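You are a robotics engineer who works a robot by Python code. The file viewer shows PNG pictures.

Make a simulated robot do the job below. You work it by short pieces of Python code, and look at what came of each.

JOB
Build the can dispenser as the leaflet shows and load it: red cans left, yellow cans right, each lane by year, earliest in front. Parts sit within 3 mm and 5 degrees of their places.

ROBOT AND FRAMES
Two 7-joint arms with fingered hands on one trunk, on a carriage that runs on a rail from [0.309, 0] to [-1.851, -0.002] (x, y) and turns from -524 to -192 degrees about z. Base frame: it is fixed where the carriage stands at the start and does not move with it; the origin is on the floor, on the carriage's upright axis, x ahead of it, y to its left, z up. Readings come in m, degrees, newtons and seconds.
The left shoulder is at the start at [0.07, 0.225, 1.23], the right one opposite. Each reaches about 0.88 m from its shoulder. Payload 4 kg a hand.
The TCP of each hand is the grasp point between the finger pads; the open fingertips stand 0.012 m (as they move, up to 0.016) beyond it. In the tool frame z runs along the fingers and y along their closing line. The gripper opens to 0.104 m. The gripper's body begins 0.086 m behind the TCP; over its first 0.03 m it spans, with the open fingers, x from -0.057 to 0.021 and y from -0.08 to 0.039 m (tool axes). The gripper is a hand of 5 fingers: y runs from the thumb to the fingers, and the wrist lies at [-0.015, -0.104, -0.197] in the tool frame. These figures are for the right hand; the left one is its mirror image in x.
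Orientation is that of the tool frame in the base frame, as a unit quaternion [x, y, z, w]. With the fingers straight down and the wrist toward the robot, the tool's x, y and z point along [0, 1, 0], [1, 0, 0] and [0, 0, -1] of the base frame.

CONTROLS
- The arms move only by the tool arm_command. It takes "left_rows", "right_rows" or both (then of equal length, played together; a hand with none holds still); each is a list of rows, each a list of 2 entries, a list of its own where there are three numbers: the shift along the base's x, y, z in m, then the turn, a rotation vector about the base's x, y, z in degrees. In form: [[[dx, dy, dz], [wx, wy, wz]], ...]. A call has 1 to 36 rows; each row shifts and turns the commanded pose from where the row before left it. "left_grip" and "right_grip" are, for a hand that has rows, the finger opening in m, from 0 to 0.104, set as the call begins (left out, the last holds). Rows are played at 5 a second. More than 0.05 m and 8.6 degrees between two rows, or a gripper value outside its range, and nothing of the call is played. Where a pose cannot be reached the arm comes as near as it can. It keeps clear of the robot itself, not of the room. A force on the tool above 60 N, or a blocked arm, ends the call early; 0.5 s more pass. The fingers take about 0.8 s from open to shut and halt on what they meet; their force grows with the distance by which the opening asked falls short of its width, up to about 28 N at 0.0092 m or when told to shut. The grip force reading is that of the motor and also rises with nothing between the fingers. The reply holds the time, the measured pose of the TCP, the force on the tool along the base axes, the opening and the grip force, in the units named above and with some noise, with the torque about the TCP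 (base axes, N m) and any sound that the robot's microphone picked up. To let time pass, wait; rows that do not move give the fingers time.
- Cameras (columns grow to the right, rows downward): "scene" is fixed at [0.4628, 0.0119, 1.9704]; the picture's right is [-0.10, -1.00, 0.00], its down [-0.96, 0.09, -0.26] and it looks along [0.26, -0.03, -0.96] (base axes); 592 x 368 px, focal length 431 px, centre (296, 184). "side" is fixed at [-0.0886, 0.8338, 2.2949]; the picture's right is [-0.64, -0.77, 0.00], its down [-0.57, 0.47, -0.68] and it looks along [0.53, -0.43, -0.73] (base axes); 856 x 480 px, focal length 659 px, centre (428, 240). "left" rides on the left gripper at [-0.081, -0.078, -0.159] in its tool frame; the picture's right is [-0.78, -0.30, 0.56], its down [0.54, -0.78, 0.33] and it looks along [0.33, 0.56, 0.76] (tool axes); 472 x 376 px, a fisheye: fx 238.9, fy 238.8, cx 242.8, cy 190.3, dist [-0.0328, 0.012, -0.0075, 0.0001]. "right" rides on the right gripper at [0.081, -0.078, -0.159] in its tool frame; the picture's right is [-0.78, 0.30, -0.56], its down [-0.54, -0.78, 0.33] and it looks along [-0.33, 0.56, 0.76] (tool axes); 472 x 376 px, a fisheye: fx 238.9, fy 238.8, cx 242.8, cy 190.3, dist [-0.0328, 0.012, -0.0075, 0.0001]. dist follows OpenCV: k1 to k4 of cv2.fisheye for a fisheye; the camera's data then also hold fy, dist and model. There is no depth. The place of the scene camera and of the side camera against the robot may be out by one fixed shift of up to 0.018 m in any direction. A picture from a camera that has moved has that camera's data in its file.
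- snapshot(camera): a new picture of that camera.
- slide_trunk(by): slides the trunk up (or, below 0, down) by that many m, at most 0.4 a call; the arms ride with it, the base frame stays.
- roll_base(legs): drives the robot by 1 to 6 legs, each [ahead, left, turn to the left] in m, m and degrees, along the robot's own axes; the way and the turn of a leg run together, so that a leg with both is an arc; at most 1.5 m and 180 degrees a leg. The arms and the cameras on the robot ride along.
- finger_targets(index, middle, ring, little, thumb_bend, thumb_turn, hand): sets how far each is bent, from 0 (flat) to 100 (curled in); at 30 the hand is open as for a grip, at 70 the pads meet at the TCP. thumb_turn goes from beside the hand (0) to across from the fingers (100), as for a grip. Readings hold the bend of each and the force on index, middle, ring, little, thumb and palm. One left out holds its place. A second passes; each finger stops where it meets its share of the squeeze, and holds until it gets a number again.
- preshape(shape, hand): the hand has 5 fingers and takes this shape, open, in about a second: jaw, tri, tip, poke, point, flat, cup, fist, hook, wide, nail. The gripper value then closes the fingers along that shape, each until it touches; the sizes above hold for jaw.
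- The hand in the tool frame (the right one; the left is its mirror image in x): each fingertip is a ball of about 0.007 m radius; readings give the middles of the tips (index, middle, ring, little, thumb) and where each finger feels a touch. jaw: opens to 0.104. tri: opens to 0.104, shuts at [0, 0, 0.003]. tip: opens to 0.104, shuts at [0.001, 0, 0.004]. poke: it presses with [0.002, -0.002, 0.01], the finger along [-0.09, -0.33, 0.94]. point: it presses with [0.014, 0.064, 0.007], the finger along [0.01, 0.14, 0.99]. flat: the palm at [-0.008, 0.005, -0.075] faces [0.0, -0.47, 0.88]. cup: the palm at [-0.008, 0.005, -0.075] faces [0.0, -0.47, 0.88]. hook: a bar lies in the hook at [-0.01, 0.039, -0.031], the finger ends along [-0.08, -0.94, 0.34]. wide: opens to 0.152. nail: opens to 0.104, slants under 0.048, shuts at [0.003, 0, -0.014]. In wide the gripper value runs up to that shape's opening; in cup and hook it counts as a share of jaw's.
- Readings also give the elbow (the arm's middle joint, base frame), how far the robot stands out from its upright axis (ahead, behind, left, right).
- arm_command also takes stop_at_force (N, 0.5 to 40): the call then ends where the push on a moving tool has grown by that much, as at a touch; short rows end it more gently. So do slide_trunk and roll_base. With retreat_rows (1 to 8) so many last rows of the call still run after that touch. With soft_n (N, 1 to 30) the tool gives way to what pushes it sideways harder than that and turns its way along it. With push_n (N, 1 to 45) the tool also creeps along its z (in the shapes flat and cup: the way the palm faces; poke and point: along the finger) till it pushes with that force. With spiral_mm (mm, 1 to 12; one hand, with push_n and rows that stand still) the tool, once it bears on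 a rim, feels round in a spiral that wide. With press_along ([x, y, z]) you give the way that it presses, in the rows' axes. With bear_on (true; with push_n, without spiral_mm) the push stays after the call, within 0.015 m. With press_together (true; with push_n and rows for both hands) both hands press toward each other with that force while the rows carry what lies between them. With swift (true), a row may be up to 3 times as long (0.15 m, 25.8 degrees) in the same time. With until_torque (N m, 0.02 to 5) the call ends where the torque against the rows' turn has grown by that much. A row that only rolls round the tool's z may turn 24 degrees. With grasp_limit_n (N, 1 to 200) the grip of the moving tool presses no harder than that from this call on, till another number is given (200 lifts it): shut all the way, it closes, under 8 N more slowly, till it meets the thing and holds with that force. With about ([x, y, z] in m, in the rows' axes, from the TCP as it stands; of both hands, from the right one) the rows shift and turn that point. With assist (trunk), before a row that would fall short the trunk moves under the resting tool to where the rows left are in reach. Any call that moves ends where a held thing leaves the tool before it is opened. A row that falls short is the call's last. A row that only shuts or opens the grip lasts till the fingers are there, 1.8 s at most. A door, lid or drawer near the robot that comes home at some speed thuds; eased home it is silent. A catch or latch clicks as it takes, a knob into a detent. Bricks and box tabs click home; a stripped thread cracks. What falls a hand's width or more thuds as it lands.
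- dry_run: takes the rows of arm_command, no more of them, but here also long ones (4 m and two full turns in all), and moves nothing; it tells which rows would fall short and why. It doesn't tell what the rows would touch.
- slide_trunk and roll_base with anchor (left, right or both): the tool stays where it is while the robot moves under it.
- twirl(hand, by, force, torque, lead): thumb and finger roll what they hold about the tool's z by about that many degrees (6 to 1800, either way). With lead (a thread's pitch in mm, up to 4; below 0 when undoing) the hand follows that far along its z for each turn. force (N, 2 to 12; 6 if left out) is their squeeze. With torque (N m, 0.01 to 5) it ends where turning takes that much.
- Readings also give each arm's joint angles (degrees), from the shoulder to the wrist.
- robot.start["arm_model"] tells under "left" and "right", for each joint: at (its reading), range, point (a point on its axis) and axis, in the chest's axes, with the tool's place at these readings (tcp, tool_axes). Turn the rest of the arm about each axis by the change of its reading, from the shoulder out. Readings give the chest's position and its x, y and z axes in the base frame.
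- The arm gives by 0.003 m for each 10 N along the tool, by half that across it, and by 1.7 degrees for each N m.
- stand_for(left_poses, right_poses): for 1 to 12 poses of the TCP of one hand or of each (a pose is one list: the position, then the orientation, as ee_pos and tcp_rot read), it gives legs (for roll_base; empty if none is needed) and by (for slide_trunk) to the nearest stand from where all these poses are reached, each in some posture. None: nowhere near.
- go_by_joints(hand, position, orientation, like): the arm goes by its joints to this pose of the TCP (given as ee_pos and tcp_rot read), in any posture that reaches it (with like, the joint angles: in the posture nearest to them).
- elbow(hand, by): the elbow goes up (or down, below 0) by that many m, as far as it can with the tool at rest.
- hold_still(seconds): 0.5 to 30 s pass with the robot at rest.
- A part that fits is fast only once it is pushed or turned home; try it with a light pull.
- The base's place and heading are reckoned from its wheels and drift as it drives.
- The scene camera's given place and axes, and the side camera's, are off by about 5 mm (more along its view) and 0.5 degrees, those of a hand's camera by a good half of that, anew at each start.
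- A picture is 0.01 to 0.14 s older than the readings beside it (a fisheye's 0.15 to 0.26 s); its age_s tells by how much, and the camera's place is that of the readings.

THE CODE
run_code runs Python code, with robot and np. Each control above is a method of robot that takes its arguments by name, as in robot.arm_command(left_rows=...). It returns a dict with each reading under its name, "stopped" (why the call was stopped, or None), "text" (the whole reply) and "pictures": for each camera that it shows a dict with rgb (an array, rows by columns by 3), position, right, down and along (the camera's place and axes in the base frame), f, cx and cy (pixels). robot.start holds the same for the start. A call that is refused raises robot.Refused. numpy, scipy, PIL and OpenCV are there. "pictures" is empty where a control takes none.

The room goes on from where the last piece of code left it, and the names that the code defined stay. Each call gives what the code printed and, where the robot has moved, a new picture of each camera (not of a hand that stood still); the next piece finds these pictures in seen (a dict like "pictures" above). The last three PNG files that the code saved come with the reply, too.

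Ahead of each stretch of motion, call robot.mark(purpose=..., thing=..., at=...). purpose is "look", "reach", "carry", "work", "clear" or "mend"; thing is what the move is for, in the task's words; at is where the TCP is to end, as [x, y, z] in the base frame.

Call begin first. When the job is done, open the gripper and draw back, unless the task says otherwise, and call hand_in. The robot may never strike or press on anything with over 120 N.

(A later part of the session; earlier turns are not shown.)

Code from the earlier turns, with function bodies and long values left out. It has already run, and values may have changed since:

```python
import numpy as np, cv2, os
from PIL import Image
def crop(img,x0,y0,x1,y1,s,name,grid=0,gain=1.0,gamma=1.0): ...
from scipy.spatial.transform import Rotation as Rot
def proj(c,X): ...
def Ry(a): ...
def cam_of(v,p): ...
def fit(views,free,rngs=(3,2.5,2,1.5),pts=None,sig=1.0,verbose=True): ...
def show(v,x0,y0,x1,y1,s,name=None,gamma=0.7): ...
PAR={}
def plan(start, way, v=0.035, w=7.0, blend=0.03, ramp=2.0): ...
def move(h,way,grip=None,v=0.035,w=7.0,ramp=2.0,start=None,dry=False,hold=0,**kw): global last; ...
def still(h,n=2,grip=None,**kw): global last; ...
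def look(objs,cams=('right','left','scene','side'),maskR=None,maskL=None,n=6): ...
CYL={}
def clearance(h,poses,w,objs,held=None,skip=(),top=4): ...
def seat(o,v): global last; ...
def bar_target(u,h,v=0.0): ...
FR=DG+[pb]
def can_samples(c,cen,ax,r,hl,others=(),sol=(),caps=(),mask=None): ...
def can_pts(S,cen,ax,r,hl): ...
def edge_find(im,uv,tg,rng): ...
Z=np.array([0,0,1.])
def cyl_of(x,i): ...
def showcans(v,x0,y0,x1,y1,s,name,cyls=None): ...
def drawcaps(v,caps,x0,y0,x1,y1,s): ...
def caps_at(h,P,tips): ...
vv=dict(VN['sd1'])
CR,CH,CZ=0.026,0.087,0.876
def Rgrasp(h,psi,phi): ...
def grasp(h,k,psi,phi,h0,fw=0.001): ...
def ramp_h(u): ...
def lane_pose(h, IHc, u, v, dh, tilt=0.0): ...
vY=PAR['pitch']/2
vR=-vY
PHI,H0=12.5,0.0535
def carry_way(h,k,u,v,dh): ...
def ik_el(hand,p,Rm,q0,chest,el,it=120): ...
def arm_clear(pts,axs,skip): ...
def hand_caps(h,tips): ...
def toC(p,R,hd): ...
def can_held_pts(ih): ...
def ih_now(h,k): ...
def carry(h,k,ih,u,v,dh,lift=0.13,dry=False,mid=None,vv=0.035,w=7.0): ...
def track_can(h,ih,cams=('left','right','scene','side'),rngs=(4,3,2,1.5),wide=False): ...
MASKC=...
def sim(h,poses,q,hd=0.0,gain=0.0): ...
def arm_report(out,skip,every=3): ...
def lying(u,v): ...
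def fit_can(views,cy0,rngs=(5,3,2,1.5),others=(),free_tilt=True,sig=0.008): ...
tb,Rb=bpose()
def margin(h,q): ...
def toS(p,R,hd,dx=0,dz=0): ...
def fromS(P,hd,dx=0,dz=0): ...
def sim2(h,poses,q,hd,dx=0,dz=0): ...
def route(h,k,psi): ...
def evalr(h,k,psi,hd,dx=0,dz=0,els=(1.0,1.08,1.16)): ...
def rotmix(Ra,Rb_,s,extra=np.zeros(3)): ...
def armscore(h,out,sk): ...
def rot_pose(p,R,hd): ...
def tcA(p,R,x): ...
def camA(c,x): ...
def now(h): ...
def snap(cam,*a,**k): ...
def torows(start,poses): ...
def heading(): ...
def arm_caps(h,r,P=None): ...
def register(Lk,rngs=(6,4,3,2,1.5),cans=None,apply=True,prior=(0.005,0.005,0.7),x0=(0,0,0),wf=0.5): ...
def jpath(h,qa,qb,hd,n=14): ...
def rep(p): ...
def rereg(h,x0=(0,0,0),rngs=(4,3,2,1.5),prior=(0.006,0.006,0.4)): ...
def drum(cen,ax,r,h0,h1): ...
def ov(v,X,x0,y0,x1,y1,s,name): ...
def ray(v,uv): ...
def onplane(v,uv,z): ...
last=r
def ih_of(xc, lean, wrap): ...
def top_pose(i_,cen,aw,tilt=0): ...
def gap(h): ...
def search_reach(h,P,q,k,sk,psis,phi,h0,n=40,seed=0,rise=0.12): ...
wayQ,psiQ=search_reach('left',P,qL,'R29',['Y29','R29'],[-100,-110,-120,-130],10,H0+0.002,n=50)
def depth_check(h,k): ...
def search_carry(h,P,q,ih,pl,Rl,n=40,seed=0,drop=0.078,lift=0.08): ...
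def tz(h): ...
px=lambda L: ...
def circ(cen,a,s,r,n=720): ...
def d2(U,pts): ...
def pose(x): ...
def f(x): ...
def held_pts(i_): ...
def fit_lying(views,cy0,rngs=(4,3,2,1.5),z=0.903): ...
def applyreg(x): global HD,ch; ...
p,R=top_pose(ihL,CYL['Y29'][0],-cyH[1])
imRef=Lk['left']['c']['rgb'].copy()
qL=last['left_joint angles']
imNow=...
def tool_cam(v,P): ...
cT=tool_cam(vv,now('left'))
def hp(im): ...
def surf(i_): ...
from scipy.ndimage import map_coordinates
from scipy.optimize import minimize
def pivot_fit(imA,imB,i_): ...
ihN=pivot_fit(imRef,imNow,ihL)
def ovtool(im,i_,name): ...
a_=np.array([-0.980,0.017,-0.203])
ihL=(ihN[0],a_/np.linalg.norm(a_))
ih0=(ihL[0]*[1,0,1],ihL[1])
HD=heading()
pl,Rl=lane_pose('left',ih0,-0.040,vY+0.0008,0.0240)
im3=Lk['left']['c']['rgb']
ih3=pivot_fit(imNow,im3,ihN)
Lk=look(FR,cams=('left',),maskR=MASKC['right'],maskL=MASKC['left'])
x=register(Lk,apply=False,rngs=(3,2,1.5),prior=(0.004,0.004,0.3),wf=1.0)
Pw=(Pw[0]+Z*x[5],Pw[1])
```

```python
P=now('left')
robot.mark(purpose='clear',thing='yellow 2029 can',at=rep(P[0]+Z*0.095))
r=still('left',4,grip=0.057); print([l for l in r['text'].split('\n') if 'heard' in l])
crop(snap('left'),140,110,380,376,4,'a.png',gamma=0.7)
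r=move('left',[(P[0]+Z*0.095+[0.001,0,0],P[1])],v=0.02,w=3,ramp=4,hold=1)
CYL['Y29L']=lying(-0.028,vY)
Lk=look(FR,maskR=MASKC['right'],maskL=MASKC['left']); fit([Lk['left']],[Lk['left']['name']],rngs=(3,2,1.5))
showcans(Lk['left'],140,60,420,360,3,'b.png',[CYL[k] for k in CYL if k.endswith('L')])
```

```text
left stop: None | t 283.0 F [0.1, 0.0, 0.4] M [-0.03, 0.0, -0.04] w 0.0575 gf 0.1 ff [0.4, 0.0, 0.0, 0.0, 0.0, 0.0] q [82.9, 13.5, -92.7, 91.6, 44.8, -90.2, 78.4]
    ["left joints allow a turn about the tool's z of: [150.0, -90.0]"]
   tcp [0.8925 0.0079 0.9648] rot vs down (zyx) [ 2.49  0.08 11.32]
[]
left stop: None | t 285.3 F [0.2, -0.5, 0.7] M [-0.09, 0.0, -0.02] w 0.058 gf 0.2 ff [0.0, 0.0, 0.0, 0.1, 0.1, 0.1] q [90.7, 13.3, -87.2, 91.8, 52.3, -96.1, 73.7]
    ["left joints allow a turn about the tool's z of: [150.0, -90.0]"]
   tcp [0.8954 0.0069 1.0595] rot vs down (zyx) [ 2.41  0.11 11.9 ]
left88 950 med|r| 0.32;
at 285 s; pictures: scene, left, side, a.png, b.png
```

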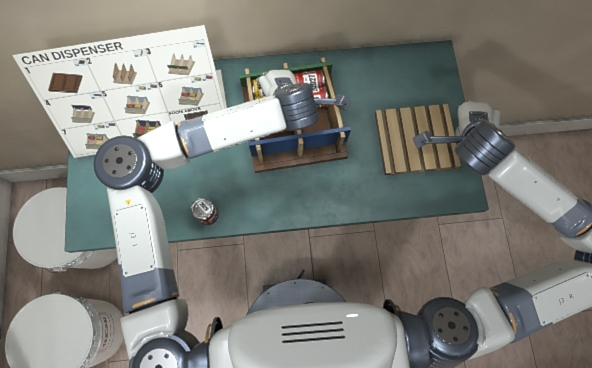

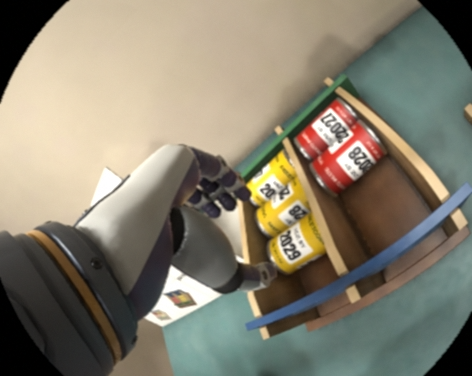

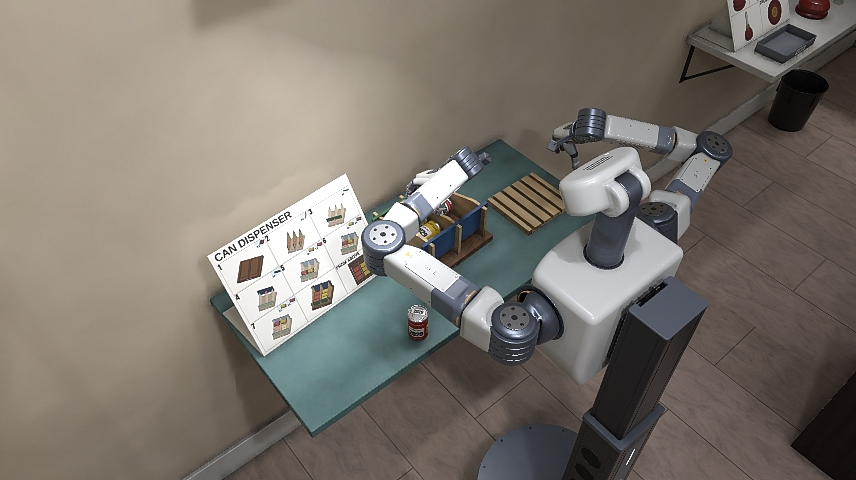

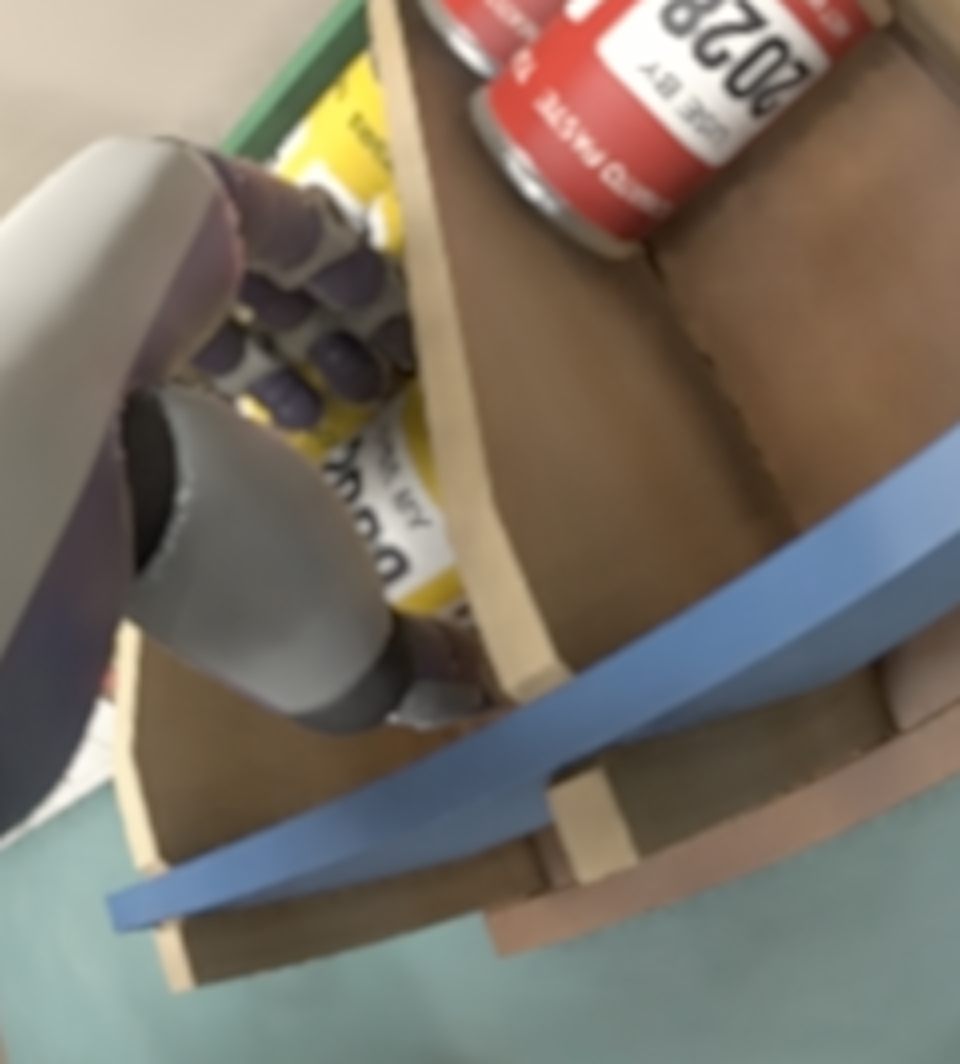

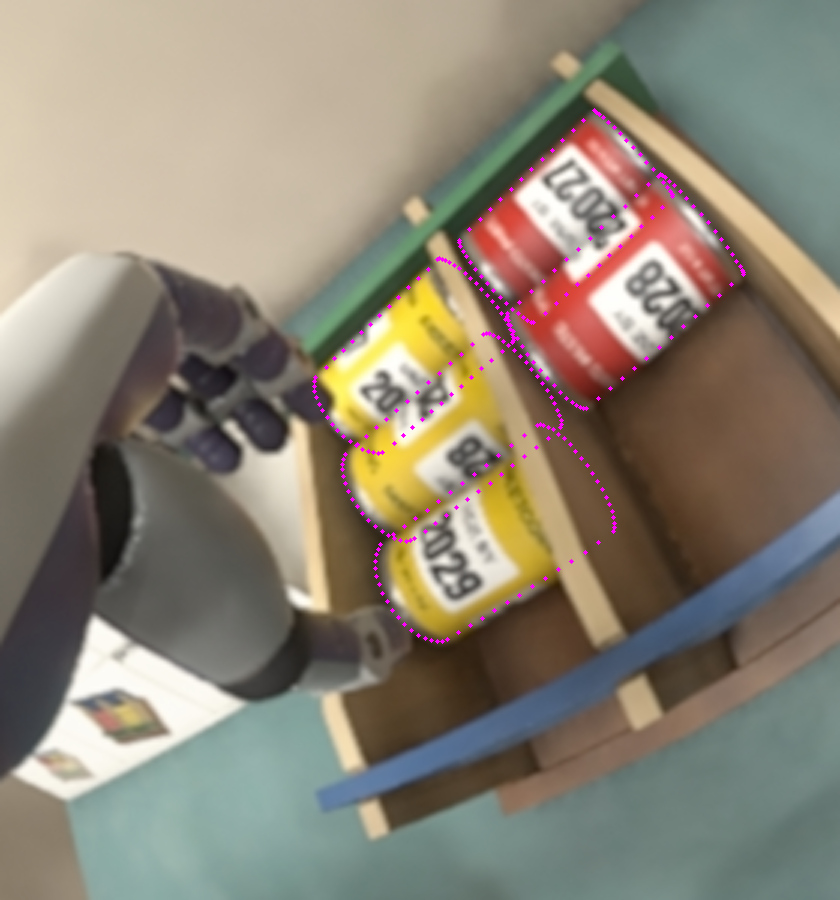

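```python
for lean in (12,14,16):
    i_=ih_of(0.0115,lean,0.003); i_[0][1]=0; pl,Rl=lane_pose('left',i_,-0.040,vR+0.0008,0.024); print(lean,clearance('left',[(pl,Rl)],0.0575,FR,top=4),robot.stand_for(left_poses=[[pl.tolist(),Rot.from_matrix(Rl).as_quat().tolist()]]).get('legs'))
P=now('left'); qL=last['left_joint angles']
def search_reach2(h,P,q,k,psis,phi,h0,n=40,seed=0):
    rng=np.random.default_rng(seed); res=[]; up=P[0]; sk=[k]
    for it in range(n):
        psi=rng.choice(psis); p,R,i_=grasp(h,k,psi,phi,h0,fw=-0.001); ph=p+Z*0.11
        f=rng.uniform(0.3,0.8); pm=up+(ph-up)*f+rng.normal(0,0.025,3)+[0.02,0.02,0]; pm[2]=rng.uniform(1.06,1.11); s=rng.uniform(0.5,1.0); ex=rng.normal(0,8,3)+[-8,0,-6]
        way=[(up+[-0.01,0.025,0.02],rotmix(P[1],R,0.06)),(pm,rotmix(P[1],R,min(s,1),ex)),(ph,R),(p,R)]
        pls=plan(P,way,0.04,7.5); out=sim(h,pls,q,hd=HD); err,st,mg,ac,Q=armscore(h,out,sk); j6=Q[:,5].max()
        cl=clearance(h,pls[:-4],0.074,FR,top=1)[0]
        res.append((err*1000+st-min(mg,15)+max(0,20-ac)+max(0,35-cl[0])+len(pls)*0.7+max(0,j6+45),psi,pm,s,ex,err,st,mg,ac,Q[-1],out[-1][1][3],way,len(pls),cl,j6))
    res.sort(key=lambda x:x[0])
    for r_ in res[:5]: print(round(r_[0]),r_[1],r_[2].round(2),round(r_[3],2),r_[4].round(0),'err %.3f step %.0f marg %.0f ac %d'%r_[5:9],r_[9].round(0),r_[10].round(2),r_[12],r_[13],round(r_[14]))
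    return res[0][11],res[0][1]
wayQ,psiQ=search_reach2('left',P,qL,'R29',[-120,-128,-136,-144],8.5,H0+0.002,n=60)
p,R=wayQ[-1]; print(clearance('left',[(p,R)],0.074,FR,skip=['R29'],top=4))
print(robot.dry_run(left_rows=torows(P,plan(P,wayQ,0.04,7.5)))['text'])
```

```text
Traceback (most recent call last):
  File "code140", line 2, in <module>
    i_=ih_of(0.0115,lean,0.003); i_[0][1]=0; pl,Rl=lane_pose('left',i_,-0.040,vR+0.0008,0.024); print(lean,clearance('left',[(pl,Rl)],0.0575,FR,top=4),robot.stand_for(left_poses=[[pl.tolist(),Rot.from_matrix(Rl).as_quat().tolist()]]).get('legs'))
                                                                                                                                                       ~~~~~~~~~~~~~~~^^^^^^^^^^^^^^^^^^^^^^^^^^^^^^^^^^^^^^^^^^^^^^^^^^^^^^^^^^^^^^^^^^^
Refused: a pose must be a list of 7 entries
at 285 s; pictures: none, as the robot has not moved
```

```python
for lean in (12,14,16):
    i_=ih_of(0.0115,lean,0.003); i_[0][1]=0; pl,Rl=lane_pose('left',i_,-0.040,vR+0.0008,0.024); print(lean,clearance('left',[(pl,Rl)],0.0575,FR,top=4))
P=now('left'); qL=last['left_joint angles']
def search_reach2(h,P,q,k,psis,phi,h0,n=40,seed=0):
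    rng=np.random.default_rng(seed); res=[]; up=P[0]; sk=[k]
    for it in range(n):
        psi=rng.choice(psis); p,R,i_=grasp(h,k,psi,phi,h0,fw=-0.001); ph=p+Z*0.11
        f=rng.uniform(0.3,0.8); pm=up+(ph-up)*f+rng.normal(0,0.025,3)+[0.02,0.02,0]; pm[2]=rng.uniform(1.06,1.11); s=rng.uniform(0.5,1.0); ex=rng.normal(0,8,3)+[-8,0,-6]
        way=[(up+[-0.01,0.025,0.02],rotmix(P[1],R,0.06)),(pm,rotmix(P[1],R,min(s,1),ex)),(ph,R),(p,R)]
        pls=plan(P,way,0.04,7.5); out=sim(h,pls,q,hd=HD); err,st,mg,ac,Q=armscore(h,out,sk); j6=Q[:,5].max()
        cl=clearance(h,pls[:-4],0.074,FR,top=1)[0]
        res.append((err*1000+st-min(mg,15)+max(0,20-ac)+max(0,35-cl[0])+len(pls)*0.7+max(0,j6+45),psi,pm,s,ex,err,st,mg,ac,Q[-1],out[-1][1][3],way,len(pls),cl,j6))
    res.sort(key=lambda x:x[0])
    for r_ in res[:5]: print(round(r_[0]),r_[1],r_[2].round(2),round(r_[3],2),r_[4].round(0),'err %.3f step %.0f marg %.0f ac %d'%r_[5:9],r_[9].round(0),r_[10].round(2),r_[12],r_[13],round(r_[14]))
    return res[0][11],res[0][1]
wayQ,psiQ=search_reach2('left',P,qL,'R29',[-120,-128,-136,-144],8.5,H0+0.002,n=60)
p,R=wayQ[-1]; print(clearance('left',[(p,R)],0.074,FR,skip=['R29'],top=4))
print(robot.dry_run(left_rows=torows(P,plan(P,wayQ,0.04,7.5)))['text'])
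```

```text
12 [(4.7, 'pb', 'thumb0', 0), (5.1, 'R28L', 'index2', 0), (8.4, 'p3', 'thumb0', 0), (11.9, 'p2', 'little2', 0)]
14 [(4.7, 'pb', 'thumb0', 0), (5.0, 'R28L', 'index2', 0), (6.4, 'p3', 'thumb0', 0), (13.0, 'p2', 'little2', 0)]
16 [(4.5, 'p3', 'thumb0', 0), (4.7, 'pb', 'thumb0', 0), (4.8, 'R28L', 'index2', 0), (14.3, 'p2', 'little2', 0)]
12 -144 [0.84 0.12 1.08] 0.69 [ 4. -1. -2.] err 0.000 step 8 marg 15 ac 14 [ 31.  53. -51.  79. 145. -87. -23.] [0.5  0.49 1.05] 19 (43.8, 'pb', 'ring2', 11) -72
14 -144 [0.77 0.13 1.11] 0.72 [-13.  15. -17.] err 0.000 step 7 marg 17 ac 14 [ 29.  52. -48.  79. 143. -88. -22.] [0.49 0.49 1.05] 22 (38.0, 'R29', 'little2', 17) -76
14 -144 [0.88 0.11 1.1 ] 0.53 [-18.   3.  -3.] err 0.000 step 8 marg 17 ac 14 [ 29.  52. -47.  79. 143. -88. -21.] [0.49 0.49 1.05] 21 (35.7, 'R29', 'little2', 16) -66
14 -144 [0.84 0.12 1.11] 0.8 [ -0.  -6. -16.] err 0.000 step 8 marg 16 ac 14 [ 30.  53. -49.  79. 144. -87. -22.] [0.49 0.49 1.05] 22 (42.1, 'R29', 'little2', 17) -75
14 -144 [0.8  0.16 1.09] 0.79 [  3.   3. -10.] err 0.000 step 8 marg 15 ac 13 [ 31.  54. -52.  79. 145. -86. -23.] [0.5  0.49 1.06] 20 (39.6, 'R29', 'little2', 15) -76
[(5.6, 'table', 'little0', 0), (60.0, 'leaflet', 'drum', 0), (101.2, 'base', 'ring1', 0), (114.8, 'pb', 'index0', 0)]
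every row is in reach
left fingertips at the last pose, as now bent (base frame): [[0.708, 0.178, 0.937], [0.71, 0.179, 0.92], [0.715, 0.182, 0.904], [0.728, 0.19, 0.891], [0.667, 0.238, 0.931]]
at 285 s; pictures: scene, side
```

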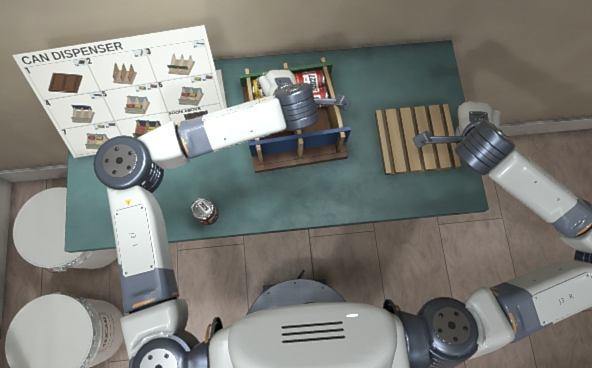

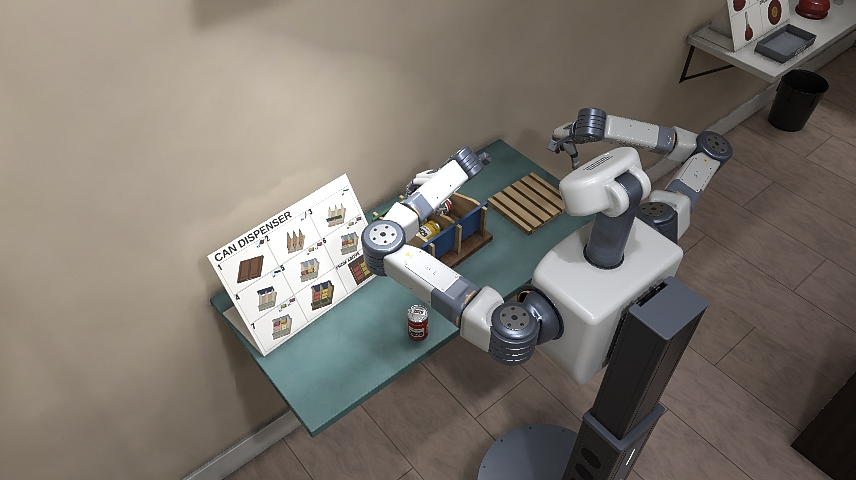

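```python
robot.mark(purpose='reach',thing='red 2029 can',at=rep(p))
r=move('left',wayQ[:-1],grip=0.074,v=0.036,w=7.0,hold=2); print(last['left_elbow'])
Lk=look(FR,maskR=MASKC['right'],maskL=MASKC['left'])
c_=fit_can([Lk['scene'],Lk['side']],CYL['R29'],rngs=(2.5,2,1.5),free_tilt=False,sig=(0.005,0.005,0.0003)); print(c_[0])
showcans(Lk['left'],130,60,430,376,3,'a.png',[CYL['R29']]); showcans(Lk['scene'],110,50,370,250,4,'b.png')
out=sim('left',plan(now('left'),[(p,R)],0.02,5),last['left_joint angles'],hd=HD); arm_report(out,['R29'],3)
for k in ('Y27L','Y28L','Y29L','R27L','R28L'):
    c_=fit_can([Lk['scene'],Lk['side']],CYL[k],rngs=(2.5,2,1.5),sig=0.004); print(k,(Rb.T@(c_[0]-tb)*1e3).round(1))
```

```text
left stop: None | t 289.4 F [0.4, 0.4, 0.1] M [-0.01, 0.01, -0.01] w 0.0746 gf 0.1 ff [0.0, 0.0, 0.1, 0.0, 0.0, 0.0] q [35.0, 60.9, -45.7, 92.1, 150.0, -83.6, -10.0]
    ["left joints allow a turn about the tool's z of: [70.0, -160.0]"]
   tcp [0.6909 0.2126 1.0402] rot vs down (zyx) [-53.95   0.02 -81.61]
[0.4885, 0.5141, 1.0953]
n [64, 56] res 0.23 moved [ 0.2 -0.1 -0.1] [-0. -0.]
[0.6888 0.2113 0.9194]
0 [ 35.  61. -46.  91. 150. -84. -11.] err 0.000 elbow [0.49 0.51 1.09] (192, 'table') (110, 'leaflet', 'drum')
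3 [ 32.  57. -48.  86. 147. -85. -16.] err 0.000 elbow [0.49 0.5  1.07] (175, 'table') (71, 'table', 'drum')
6 [ 30.  53. -50.  79. 145. -87. -22.] err 0.000 elbow [0.49 0.49 1.05] (157, 'table') (18, 'table', 'drum')
7 [ 30.  53. -50.  79. 144. -87. -22.] err 0.000 elbow [0.49 0.49 1.05] (155, 'table') (14, 'table', 'drum')
n [52, 37] res 0.16 moved [-0.1  2.3  0.6] [-1.7 -3.5]
Y27L [75.1 53.3 31.9]
n [50, 35] res 0.29 moved [-1.6  1.8  2.3] [-3.6 -6.6]
Y28L [22.  52.8 38.4]
n [57, 23] res 0.19 moved [-1.8  2.5 -0.3] [ 0.6 -0.8]
Y29L [-29.7  53.5  40.7]
n [45, 36] res 0.27 moved [0.6 0.6 0.2] [-0.1 -0.7]
R27L [ 75.6 -50.4  31.5]
n [44, 34] res 0.21 moved [ 0.1  0.4 -1.8] [-0.3 -0.5]
R28L [ 23.6 -50.5  34.3]
at 289 s; pictures: scene, left, side, a.png, b.png
```

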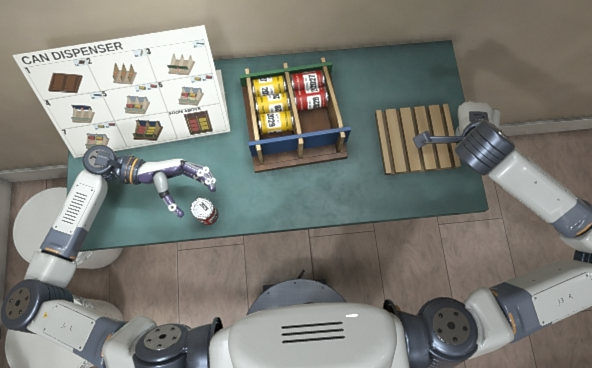

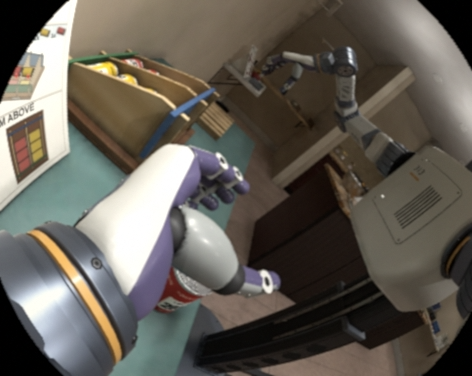

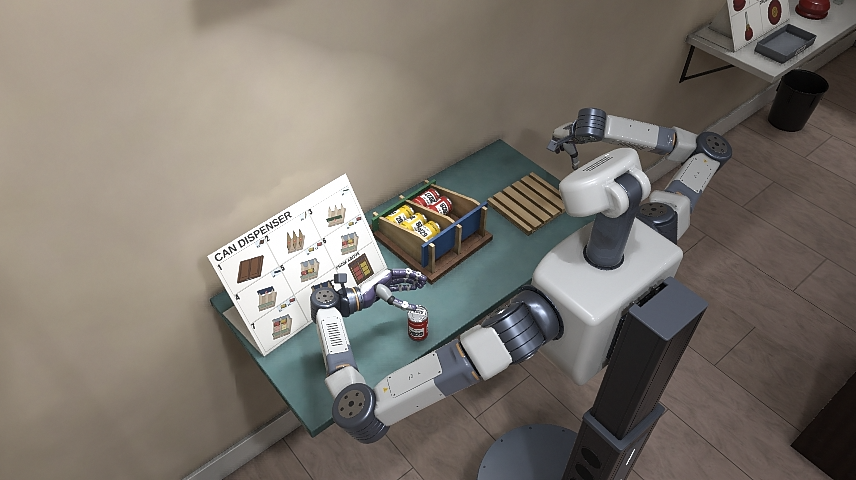

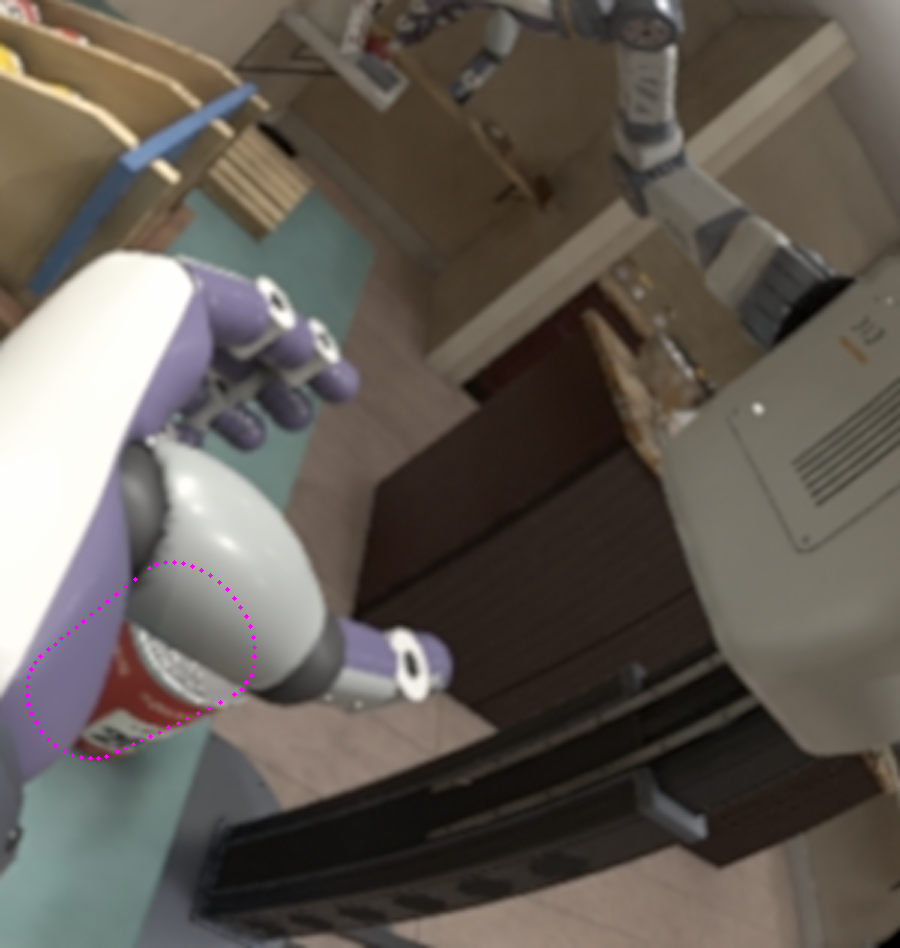

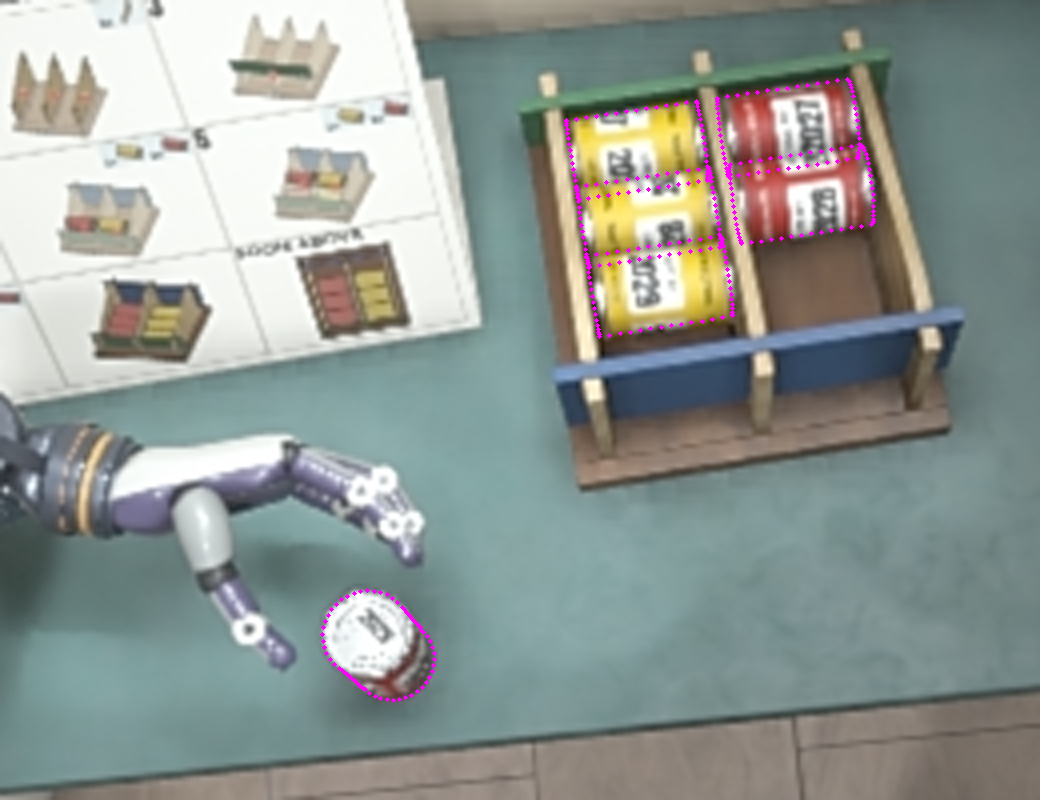

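```python
r=move('left',[(p+Z*0.09,R),(p+Z*0.028,R)],v=0.02,w=5)
r=move('left',[(p,R)],v=0.005,w=2,ramp=1,hold=1,stop_at_force=3.0); print(last['left_elbow'],now('left')[0]-p)
c_=depth_check('left','R29')
```

```text
left stop: None | t 291.1 F [1.1, 0.6, 1.0] M [0.0, -0.01, 0.02] w 0.0746 gf 0.1 ff [0.1, 0.0, 0.0, 0.0, 0.1, 0.1] q [30.3, 55.0, -47.5, 83.0, 145.1, -86.0, -18.6]
    ["left joints allow a turn about the tool's z of: [60.0, -160.0]"]
   tcp [0.6903 0.2115 0.9592] rot vs down (zyx) [-53.93   0.1  -81.53]
left stop: None | t 292.9 F [-0.4, 0.0, -0.9] M [0.01, 0.01, 0.01] w 0.0746 gf 0.1 ff [0.0, 0.1, 0.0, 0.0, 0.1, 0.0] q [30.0, 53.4, -49.7, 79.5, 144.5, -86.4, -22.5]
    ["left joints allow a turn about the tool's z of: [50.0, -170.0]"]
   tcp [0.6888 0.2116 0.9315] rot vs down (zyx) [-53.95  -0.21 -81.22]
[0.4914, 0.489, 1.0487] [-0.0006 -0.0003 -0.    ]
n [27] res 0.21 moved [0.  1.9 0.2] [-0. -0.]
camera: in hand [ 0.0117 -0.0014  0.001 ] axis z at thumb -0.0008 | model [0.0118 0.0001 0.0022] 0.0004
at 293 s; pictures: scene, left, side, a.png
```

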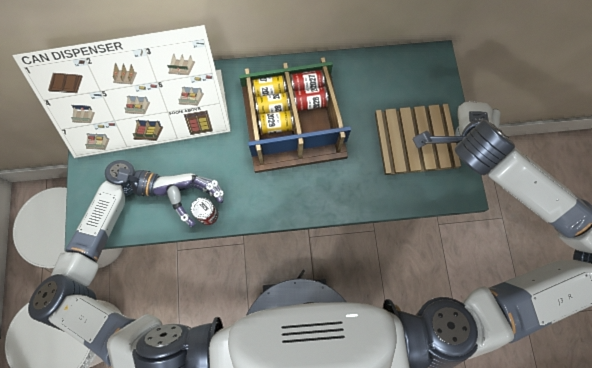

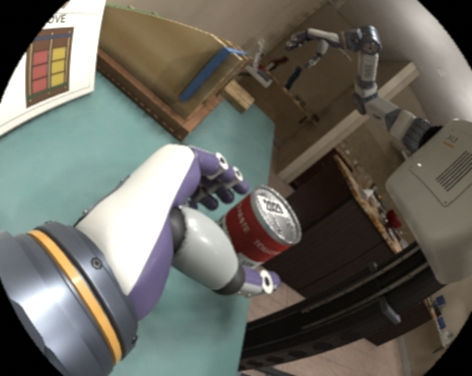

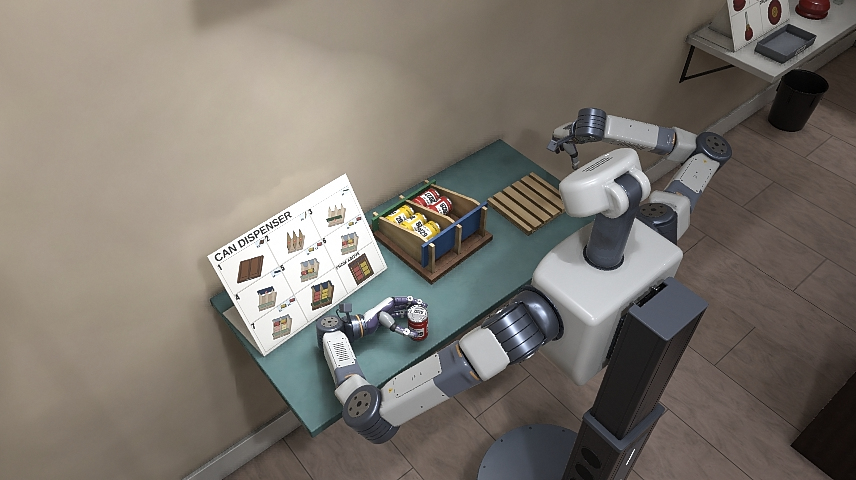

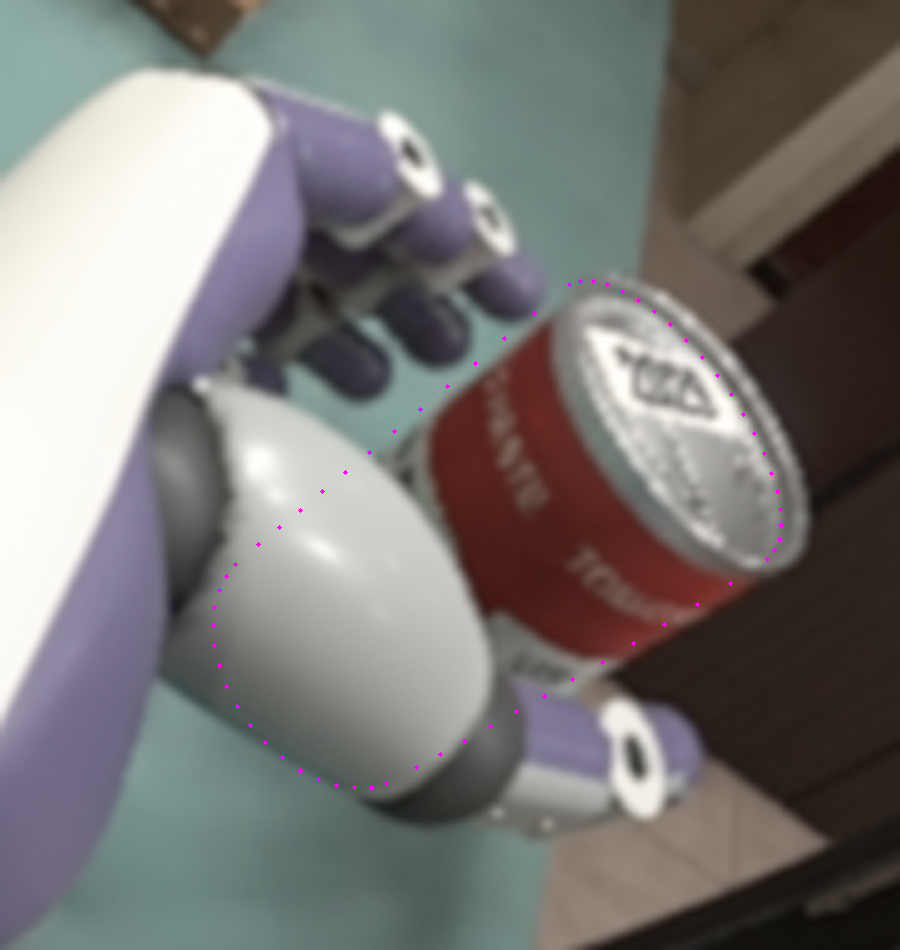

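```python
v=look(FR,cams=('left',),maskR=MASKC['right'],maskL=MASKC['left'])['left']; P=now('left')
for d in ([0,-0.002,0.003],[0,-0.001,0.005],[0,-0.003,0.001]):
    dd=P[1]@np.array(d); dd[2]=0
    c_=fit_can([v],(CYL['R29'][0]+dd,)+CYL['R29'][1:],rngs=(2.5,2,1.5),free_tilt=False,sig=(0.004,0.004,0.0005))
    c=P[1].T@(c_[0]-P[0]); a=P[1].T@Z; print(c.round(4),'%.4f'%(c[2]-c[0]*a[2]/a[0]))
showcans(v,140,130,320,320,5,'a.png',[c_])
```

```text
n [34] res 0.32 moved [ 1.1  1.9 -0.1] [0. 0.]
[ 0.0118 -0.0028  0.0031] 0.0013
n [28] res 0.34 moved [-0.1  0.   0.1] [0. 0.]
[ 0.0109 -0.001   0.0071] 0.0055
n [34] res 0.29 moved [ 0.2  0.1 -0.1] [0. 0.]
[ 0.0117 -0.0029  0.003 ] 0.0011
at 293 s; pictures: a.png
```

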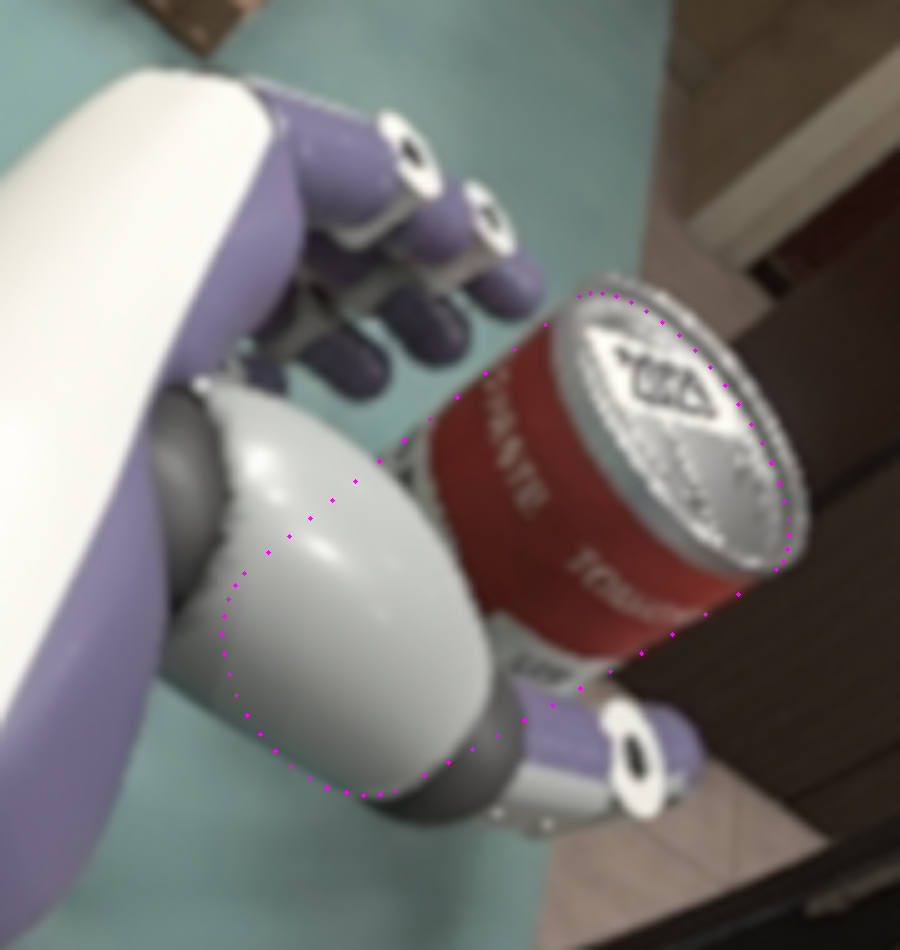

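```python
r=still('left',7,grip=0.0,grasp_limit_n=20); g0=gap('left'); print(g0,tz('left'),last['left_touch'],last['left_bend'])
P=now('left'); v=look(FR,cams=('left',),maskR=MASKC['right'],maskL=MASKC['left'])['left']; imRef=v['c']['rgb'].copy(); cT=tool_cam(v,P)
t_=last['left_touch']; yc=((t_[0][1]+t_[1][1])/2+t_[4][1])/2
ihL=(np.array([0.0095,yc,0.0025]),P[1].T@Z); print(ihL); ovtool(imRef,ihL,'a.png')
CYL.pop('R29'); ih0=(ihL[0]*[1,0,1],ihL[1]); qL=last['left_joint angles']
pl,Rl=lane_pose('left',ih0,-0.040,vR,0.10,0)
way=search_carry('left',P,qL,ihL,pl,Rl,n=50,lift=0.09)
pls=plan(P,way,0.028,5.5,ramp=4); print(len(pls),clearance('left',pls[4:],0.052,FR,held=can_held_pts(ihL),top=4))
print(robot.dry_run(left_rows=torows(P,pls+[(pl-Z*0.04,Rl),(pl-Z*0.078,Rl)]))['text'])
```

```text
left stop: None | t 295.5 F [-0.4, 0.7, 0.7] M [-0.04, -0.07, -0.02] w 0.0417 gf 20.2 ff [11.2, 6.3, 2.4, 0.6, 20.0, 0.1] q [30.0, 53.4, -49.6, 79.6, 144.6, -86.4, -22.6]
    ["left joints allow a turn about the tool's z of: [50.0, -170.0]"]
   tcp [0.6888 0.2115 0.9321] rot vs down (zyx) [-53.96  -0.36 -81.17]
(array([60. , 61.1, 60.9]), [11.2, 6.3, 2.4, 0.6, 20.0, 0.1], 0.0417) 1.73 [[-0.0056, 0.0219, 0.0029], [0.0103, 0.022, 0.0025], [0.0281, 0.0221, -0.0002], [0.0419, 0.017, -0.0094], [0.0003, -0.0299, 0.0017]] [55.0, 55.0, 55.0, 61.0, 55.0, 100.0]
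(array([ 0.0095, -0.004 ,  0.0025]), array([-0.9881,  0.0064, -0.1535]))
8 [0.79 0.13 1.11] 0.56 [-14.   6. -15.] err 0.000 step 9 marg 17 ac 98 [ 91.  -2. -90.  77.  53. -92.  78.] [0.71 0.19 1.2 ] 19 (34.4, 'p1', 'held', 8) -71
9 [0.81 0.12 1.1 ] 0.32 [ 3. -0. -6.] err 0.000 step 9 marg 17 ac 99 [ 92.  -2. -92.  77.  55. -91.  79.] [0.71 0.19 1.2 ] 19 (30.2, 'p1', 'held', 7) -72
9 [0.83 0.06 1.1 ] 0.55 [ 3.  6. -7.] err 0.000 step 8 marg 17 ac 99 [ 92.  -2. -92.  77.  55. -91.  79.] [0.71 0.19 1.2 ] 19 (29.8, 'pb', 'held', 5) -71
10 [0.8  0.11 1.11] 0.3 [-5. 12. -2.] err 0.000 step 9 marg 17 ac 81 [ 95.  -2. -95.  77.  58. -89.  80.] [0.71 0.19 1.22] 21 (30.6, 'p1', 'held', 8) -69
28 [(13.3, 'p3', 'held', 23), (13.8, 'p2', 'held', 23), (32.8, 'pb', 'thumb2', 23), (34.2, 'p1', 'held', 13)]
every row is in reach
left fingertips at the last pose, as now bent (base frame): [[0.925, -0.101, 0.96], [0.925, -0.083, 0.963], [0.924, -0.068, 0.97], [0.917, -0.055, 0.984], [0.864, -0.099, 0.962]]
at 296 s; pictures: scene, left, side, a.png
```

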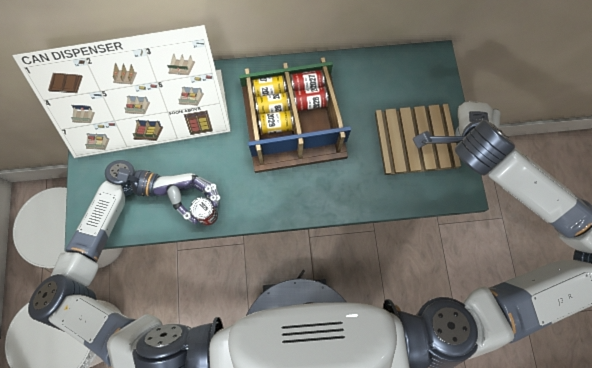

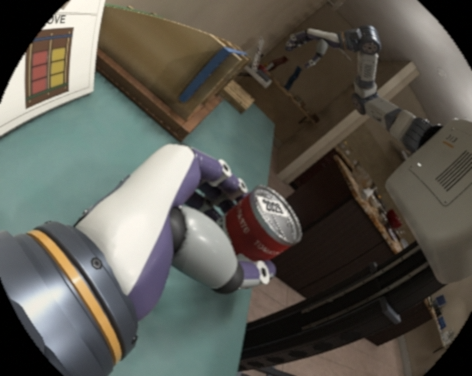

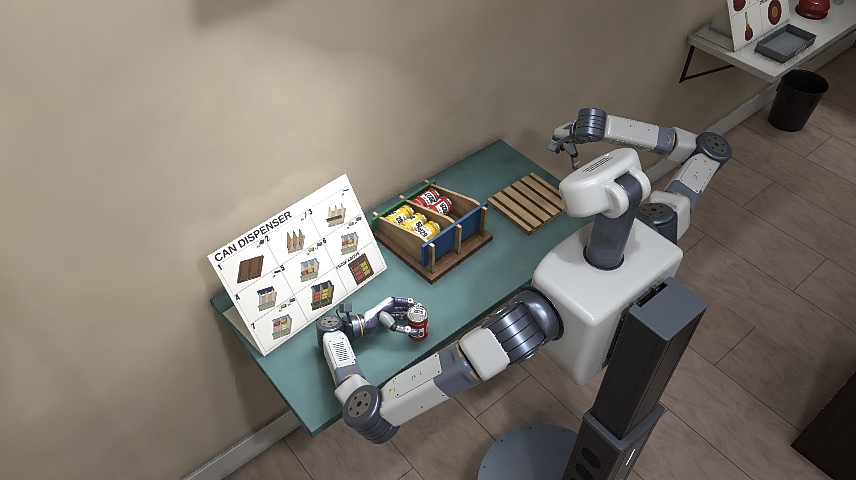

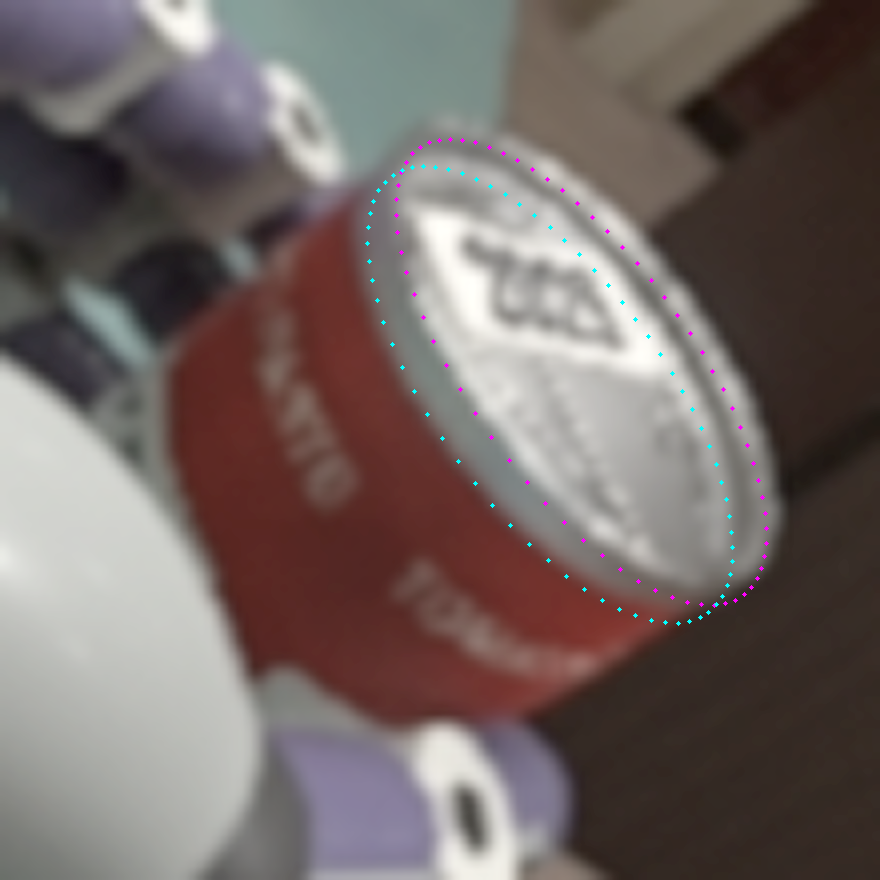

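```python
ihL=(np.array([0.0085,-0.0035,0.0018]),ihL[1])
robot.mark(purpose='carry',thing='red 2029 can',at=rep(pl-Z*0.076))
r=move('left',way,v=0.028,w=5.5,ramp=4,hold=2)
if r['stopped'] is None:
    print(gap('left'),tz('left'),last['left_touch'])
    Lk=rereg('left',x0=(0,0,0)); imNow=Lk['left']['c']['rgb'].copy()
    ihN=pivot_fit(imRef,imNow,ihL); print(ihN,np.degrees(np.arcsin(-ihN[1][2])))
    ovtool(imRef,ihL,'a.png'); ovtool(imNow,ihN,'b.png'); show(Lk['left'],100,20,460,376,3,'c.png')
```

```text
left stop: None | t 301.6 F [-0.1, 0.8, -2.3] M [-0.01, 0.02, -0.01] w 0.0414 gf 20.2 ff [11.6, 5.9, 3.1, 0.0, 20.7, 0.1] q [90.9, -2.3, -89.4, 76.4, 53.1, -92.5, 77.8]
    ["left joints allow a turn about the tool's z of: [130.0, -50.0]"]
   tcp [ 0.8988 -0.0959  1.041 ] rot vs down (zyx) [3.32 0.13 8.7 ]
(array([60. , 61.7, 61.2]), [11.6, 5.9, 3.1, 0.0, 20.7, 0.1], 0.0414) 2.35 [[-0.0065, 0.0222, 0.0025], [0.0108, 0.0213, 0.0043], [0.028, 0.0217, 0.0004], None, [-0.0004, -0.0303, 0.0022]]
reg [-0.3  1.6] 0.03 views [-0.01  0.05 -0.24 -0.2  -0.03 -0.  ] n [692] 0 med 0.26 inl 338
TC [0.0002 0.0033 0.0827]
pivot [ 3.93  0.1   0.18 -0.37] -0.659
pivot [ 3.94  0.11  0.2  -0.32] -0.659
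pivot [ 3.92  0.1   0.18 -0.39] -0.659
pivot [ 3.91  0.1   0.17 -0.4 ] -0.659
(array([ 0.0086, -0.0033,  0.0018]), array([-0.9754,  0.0064, -0.2206])) 12.74223396341761
at 302 s; pictures: scene, left, side, a.png, b.png, c.png
```

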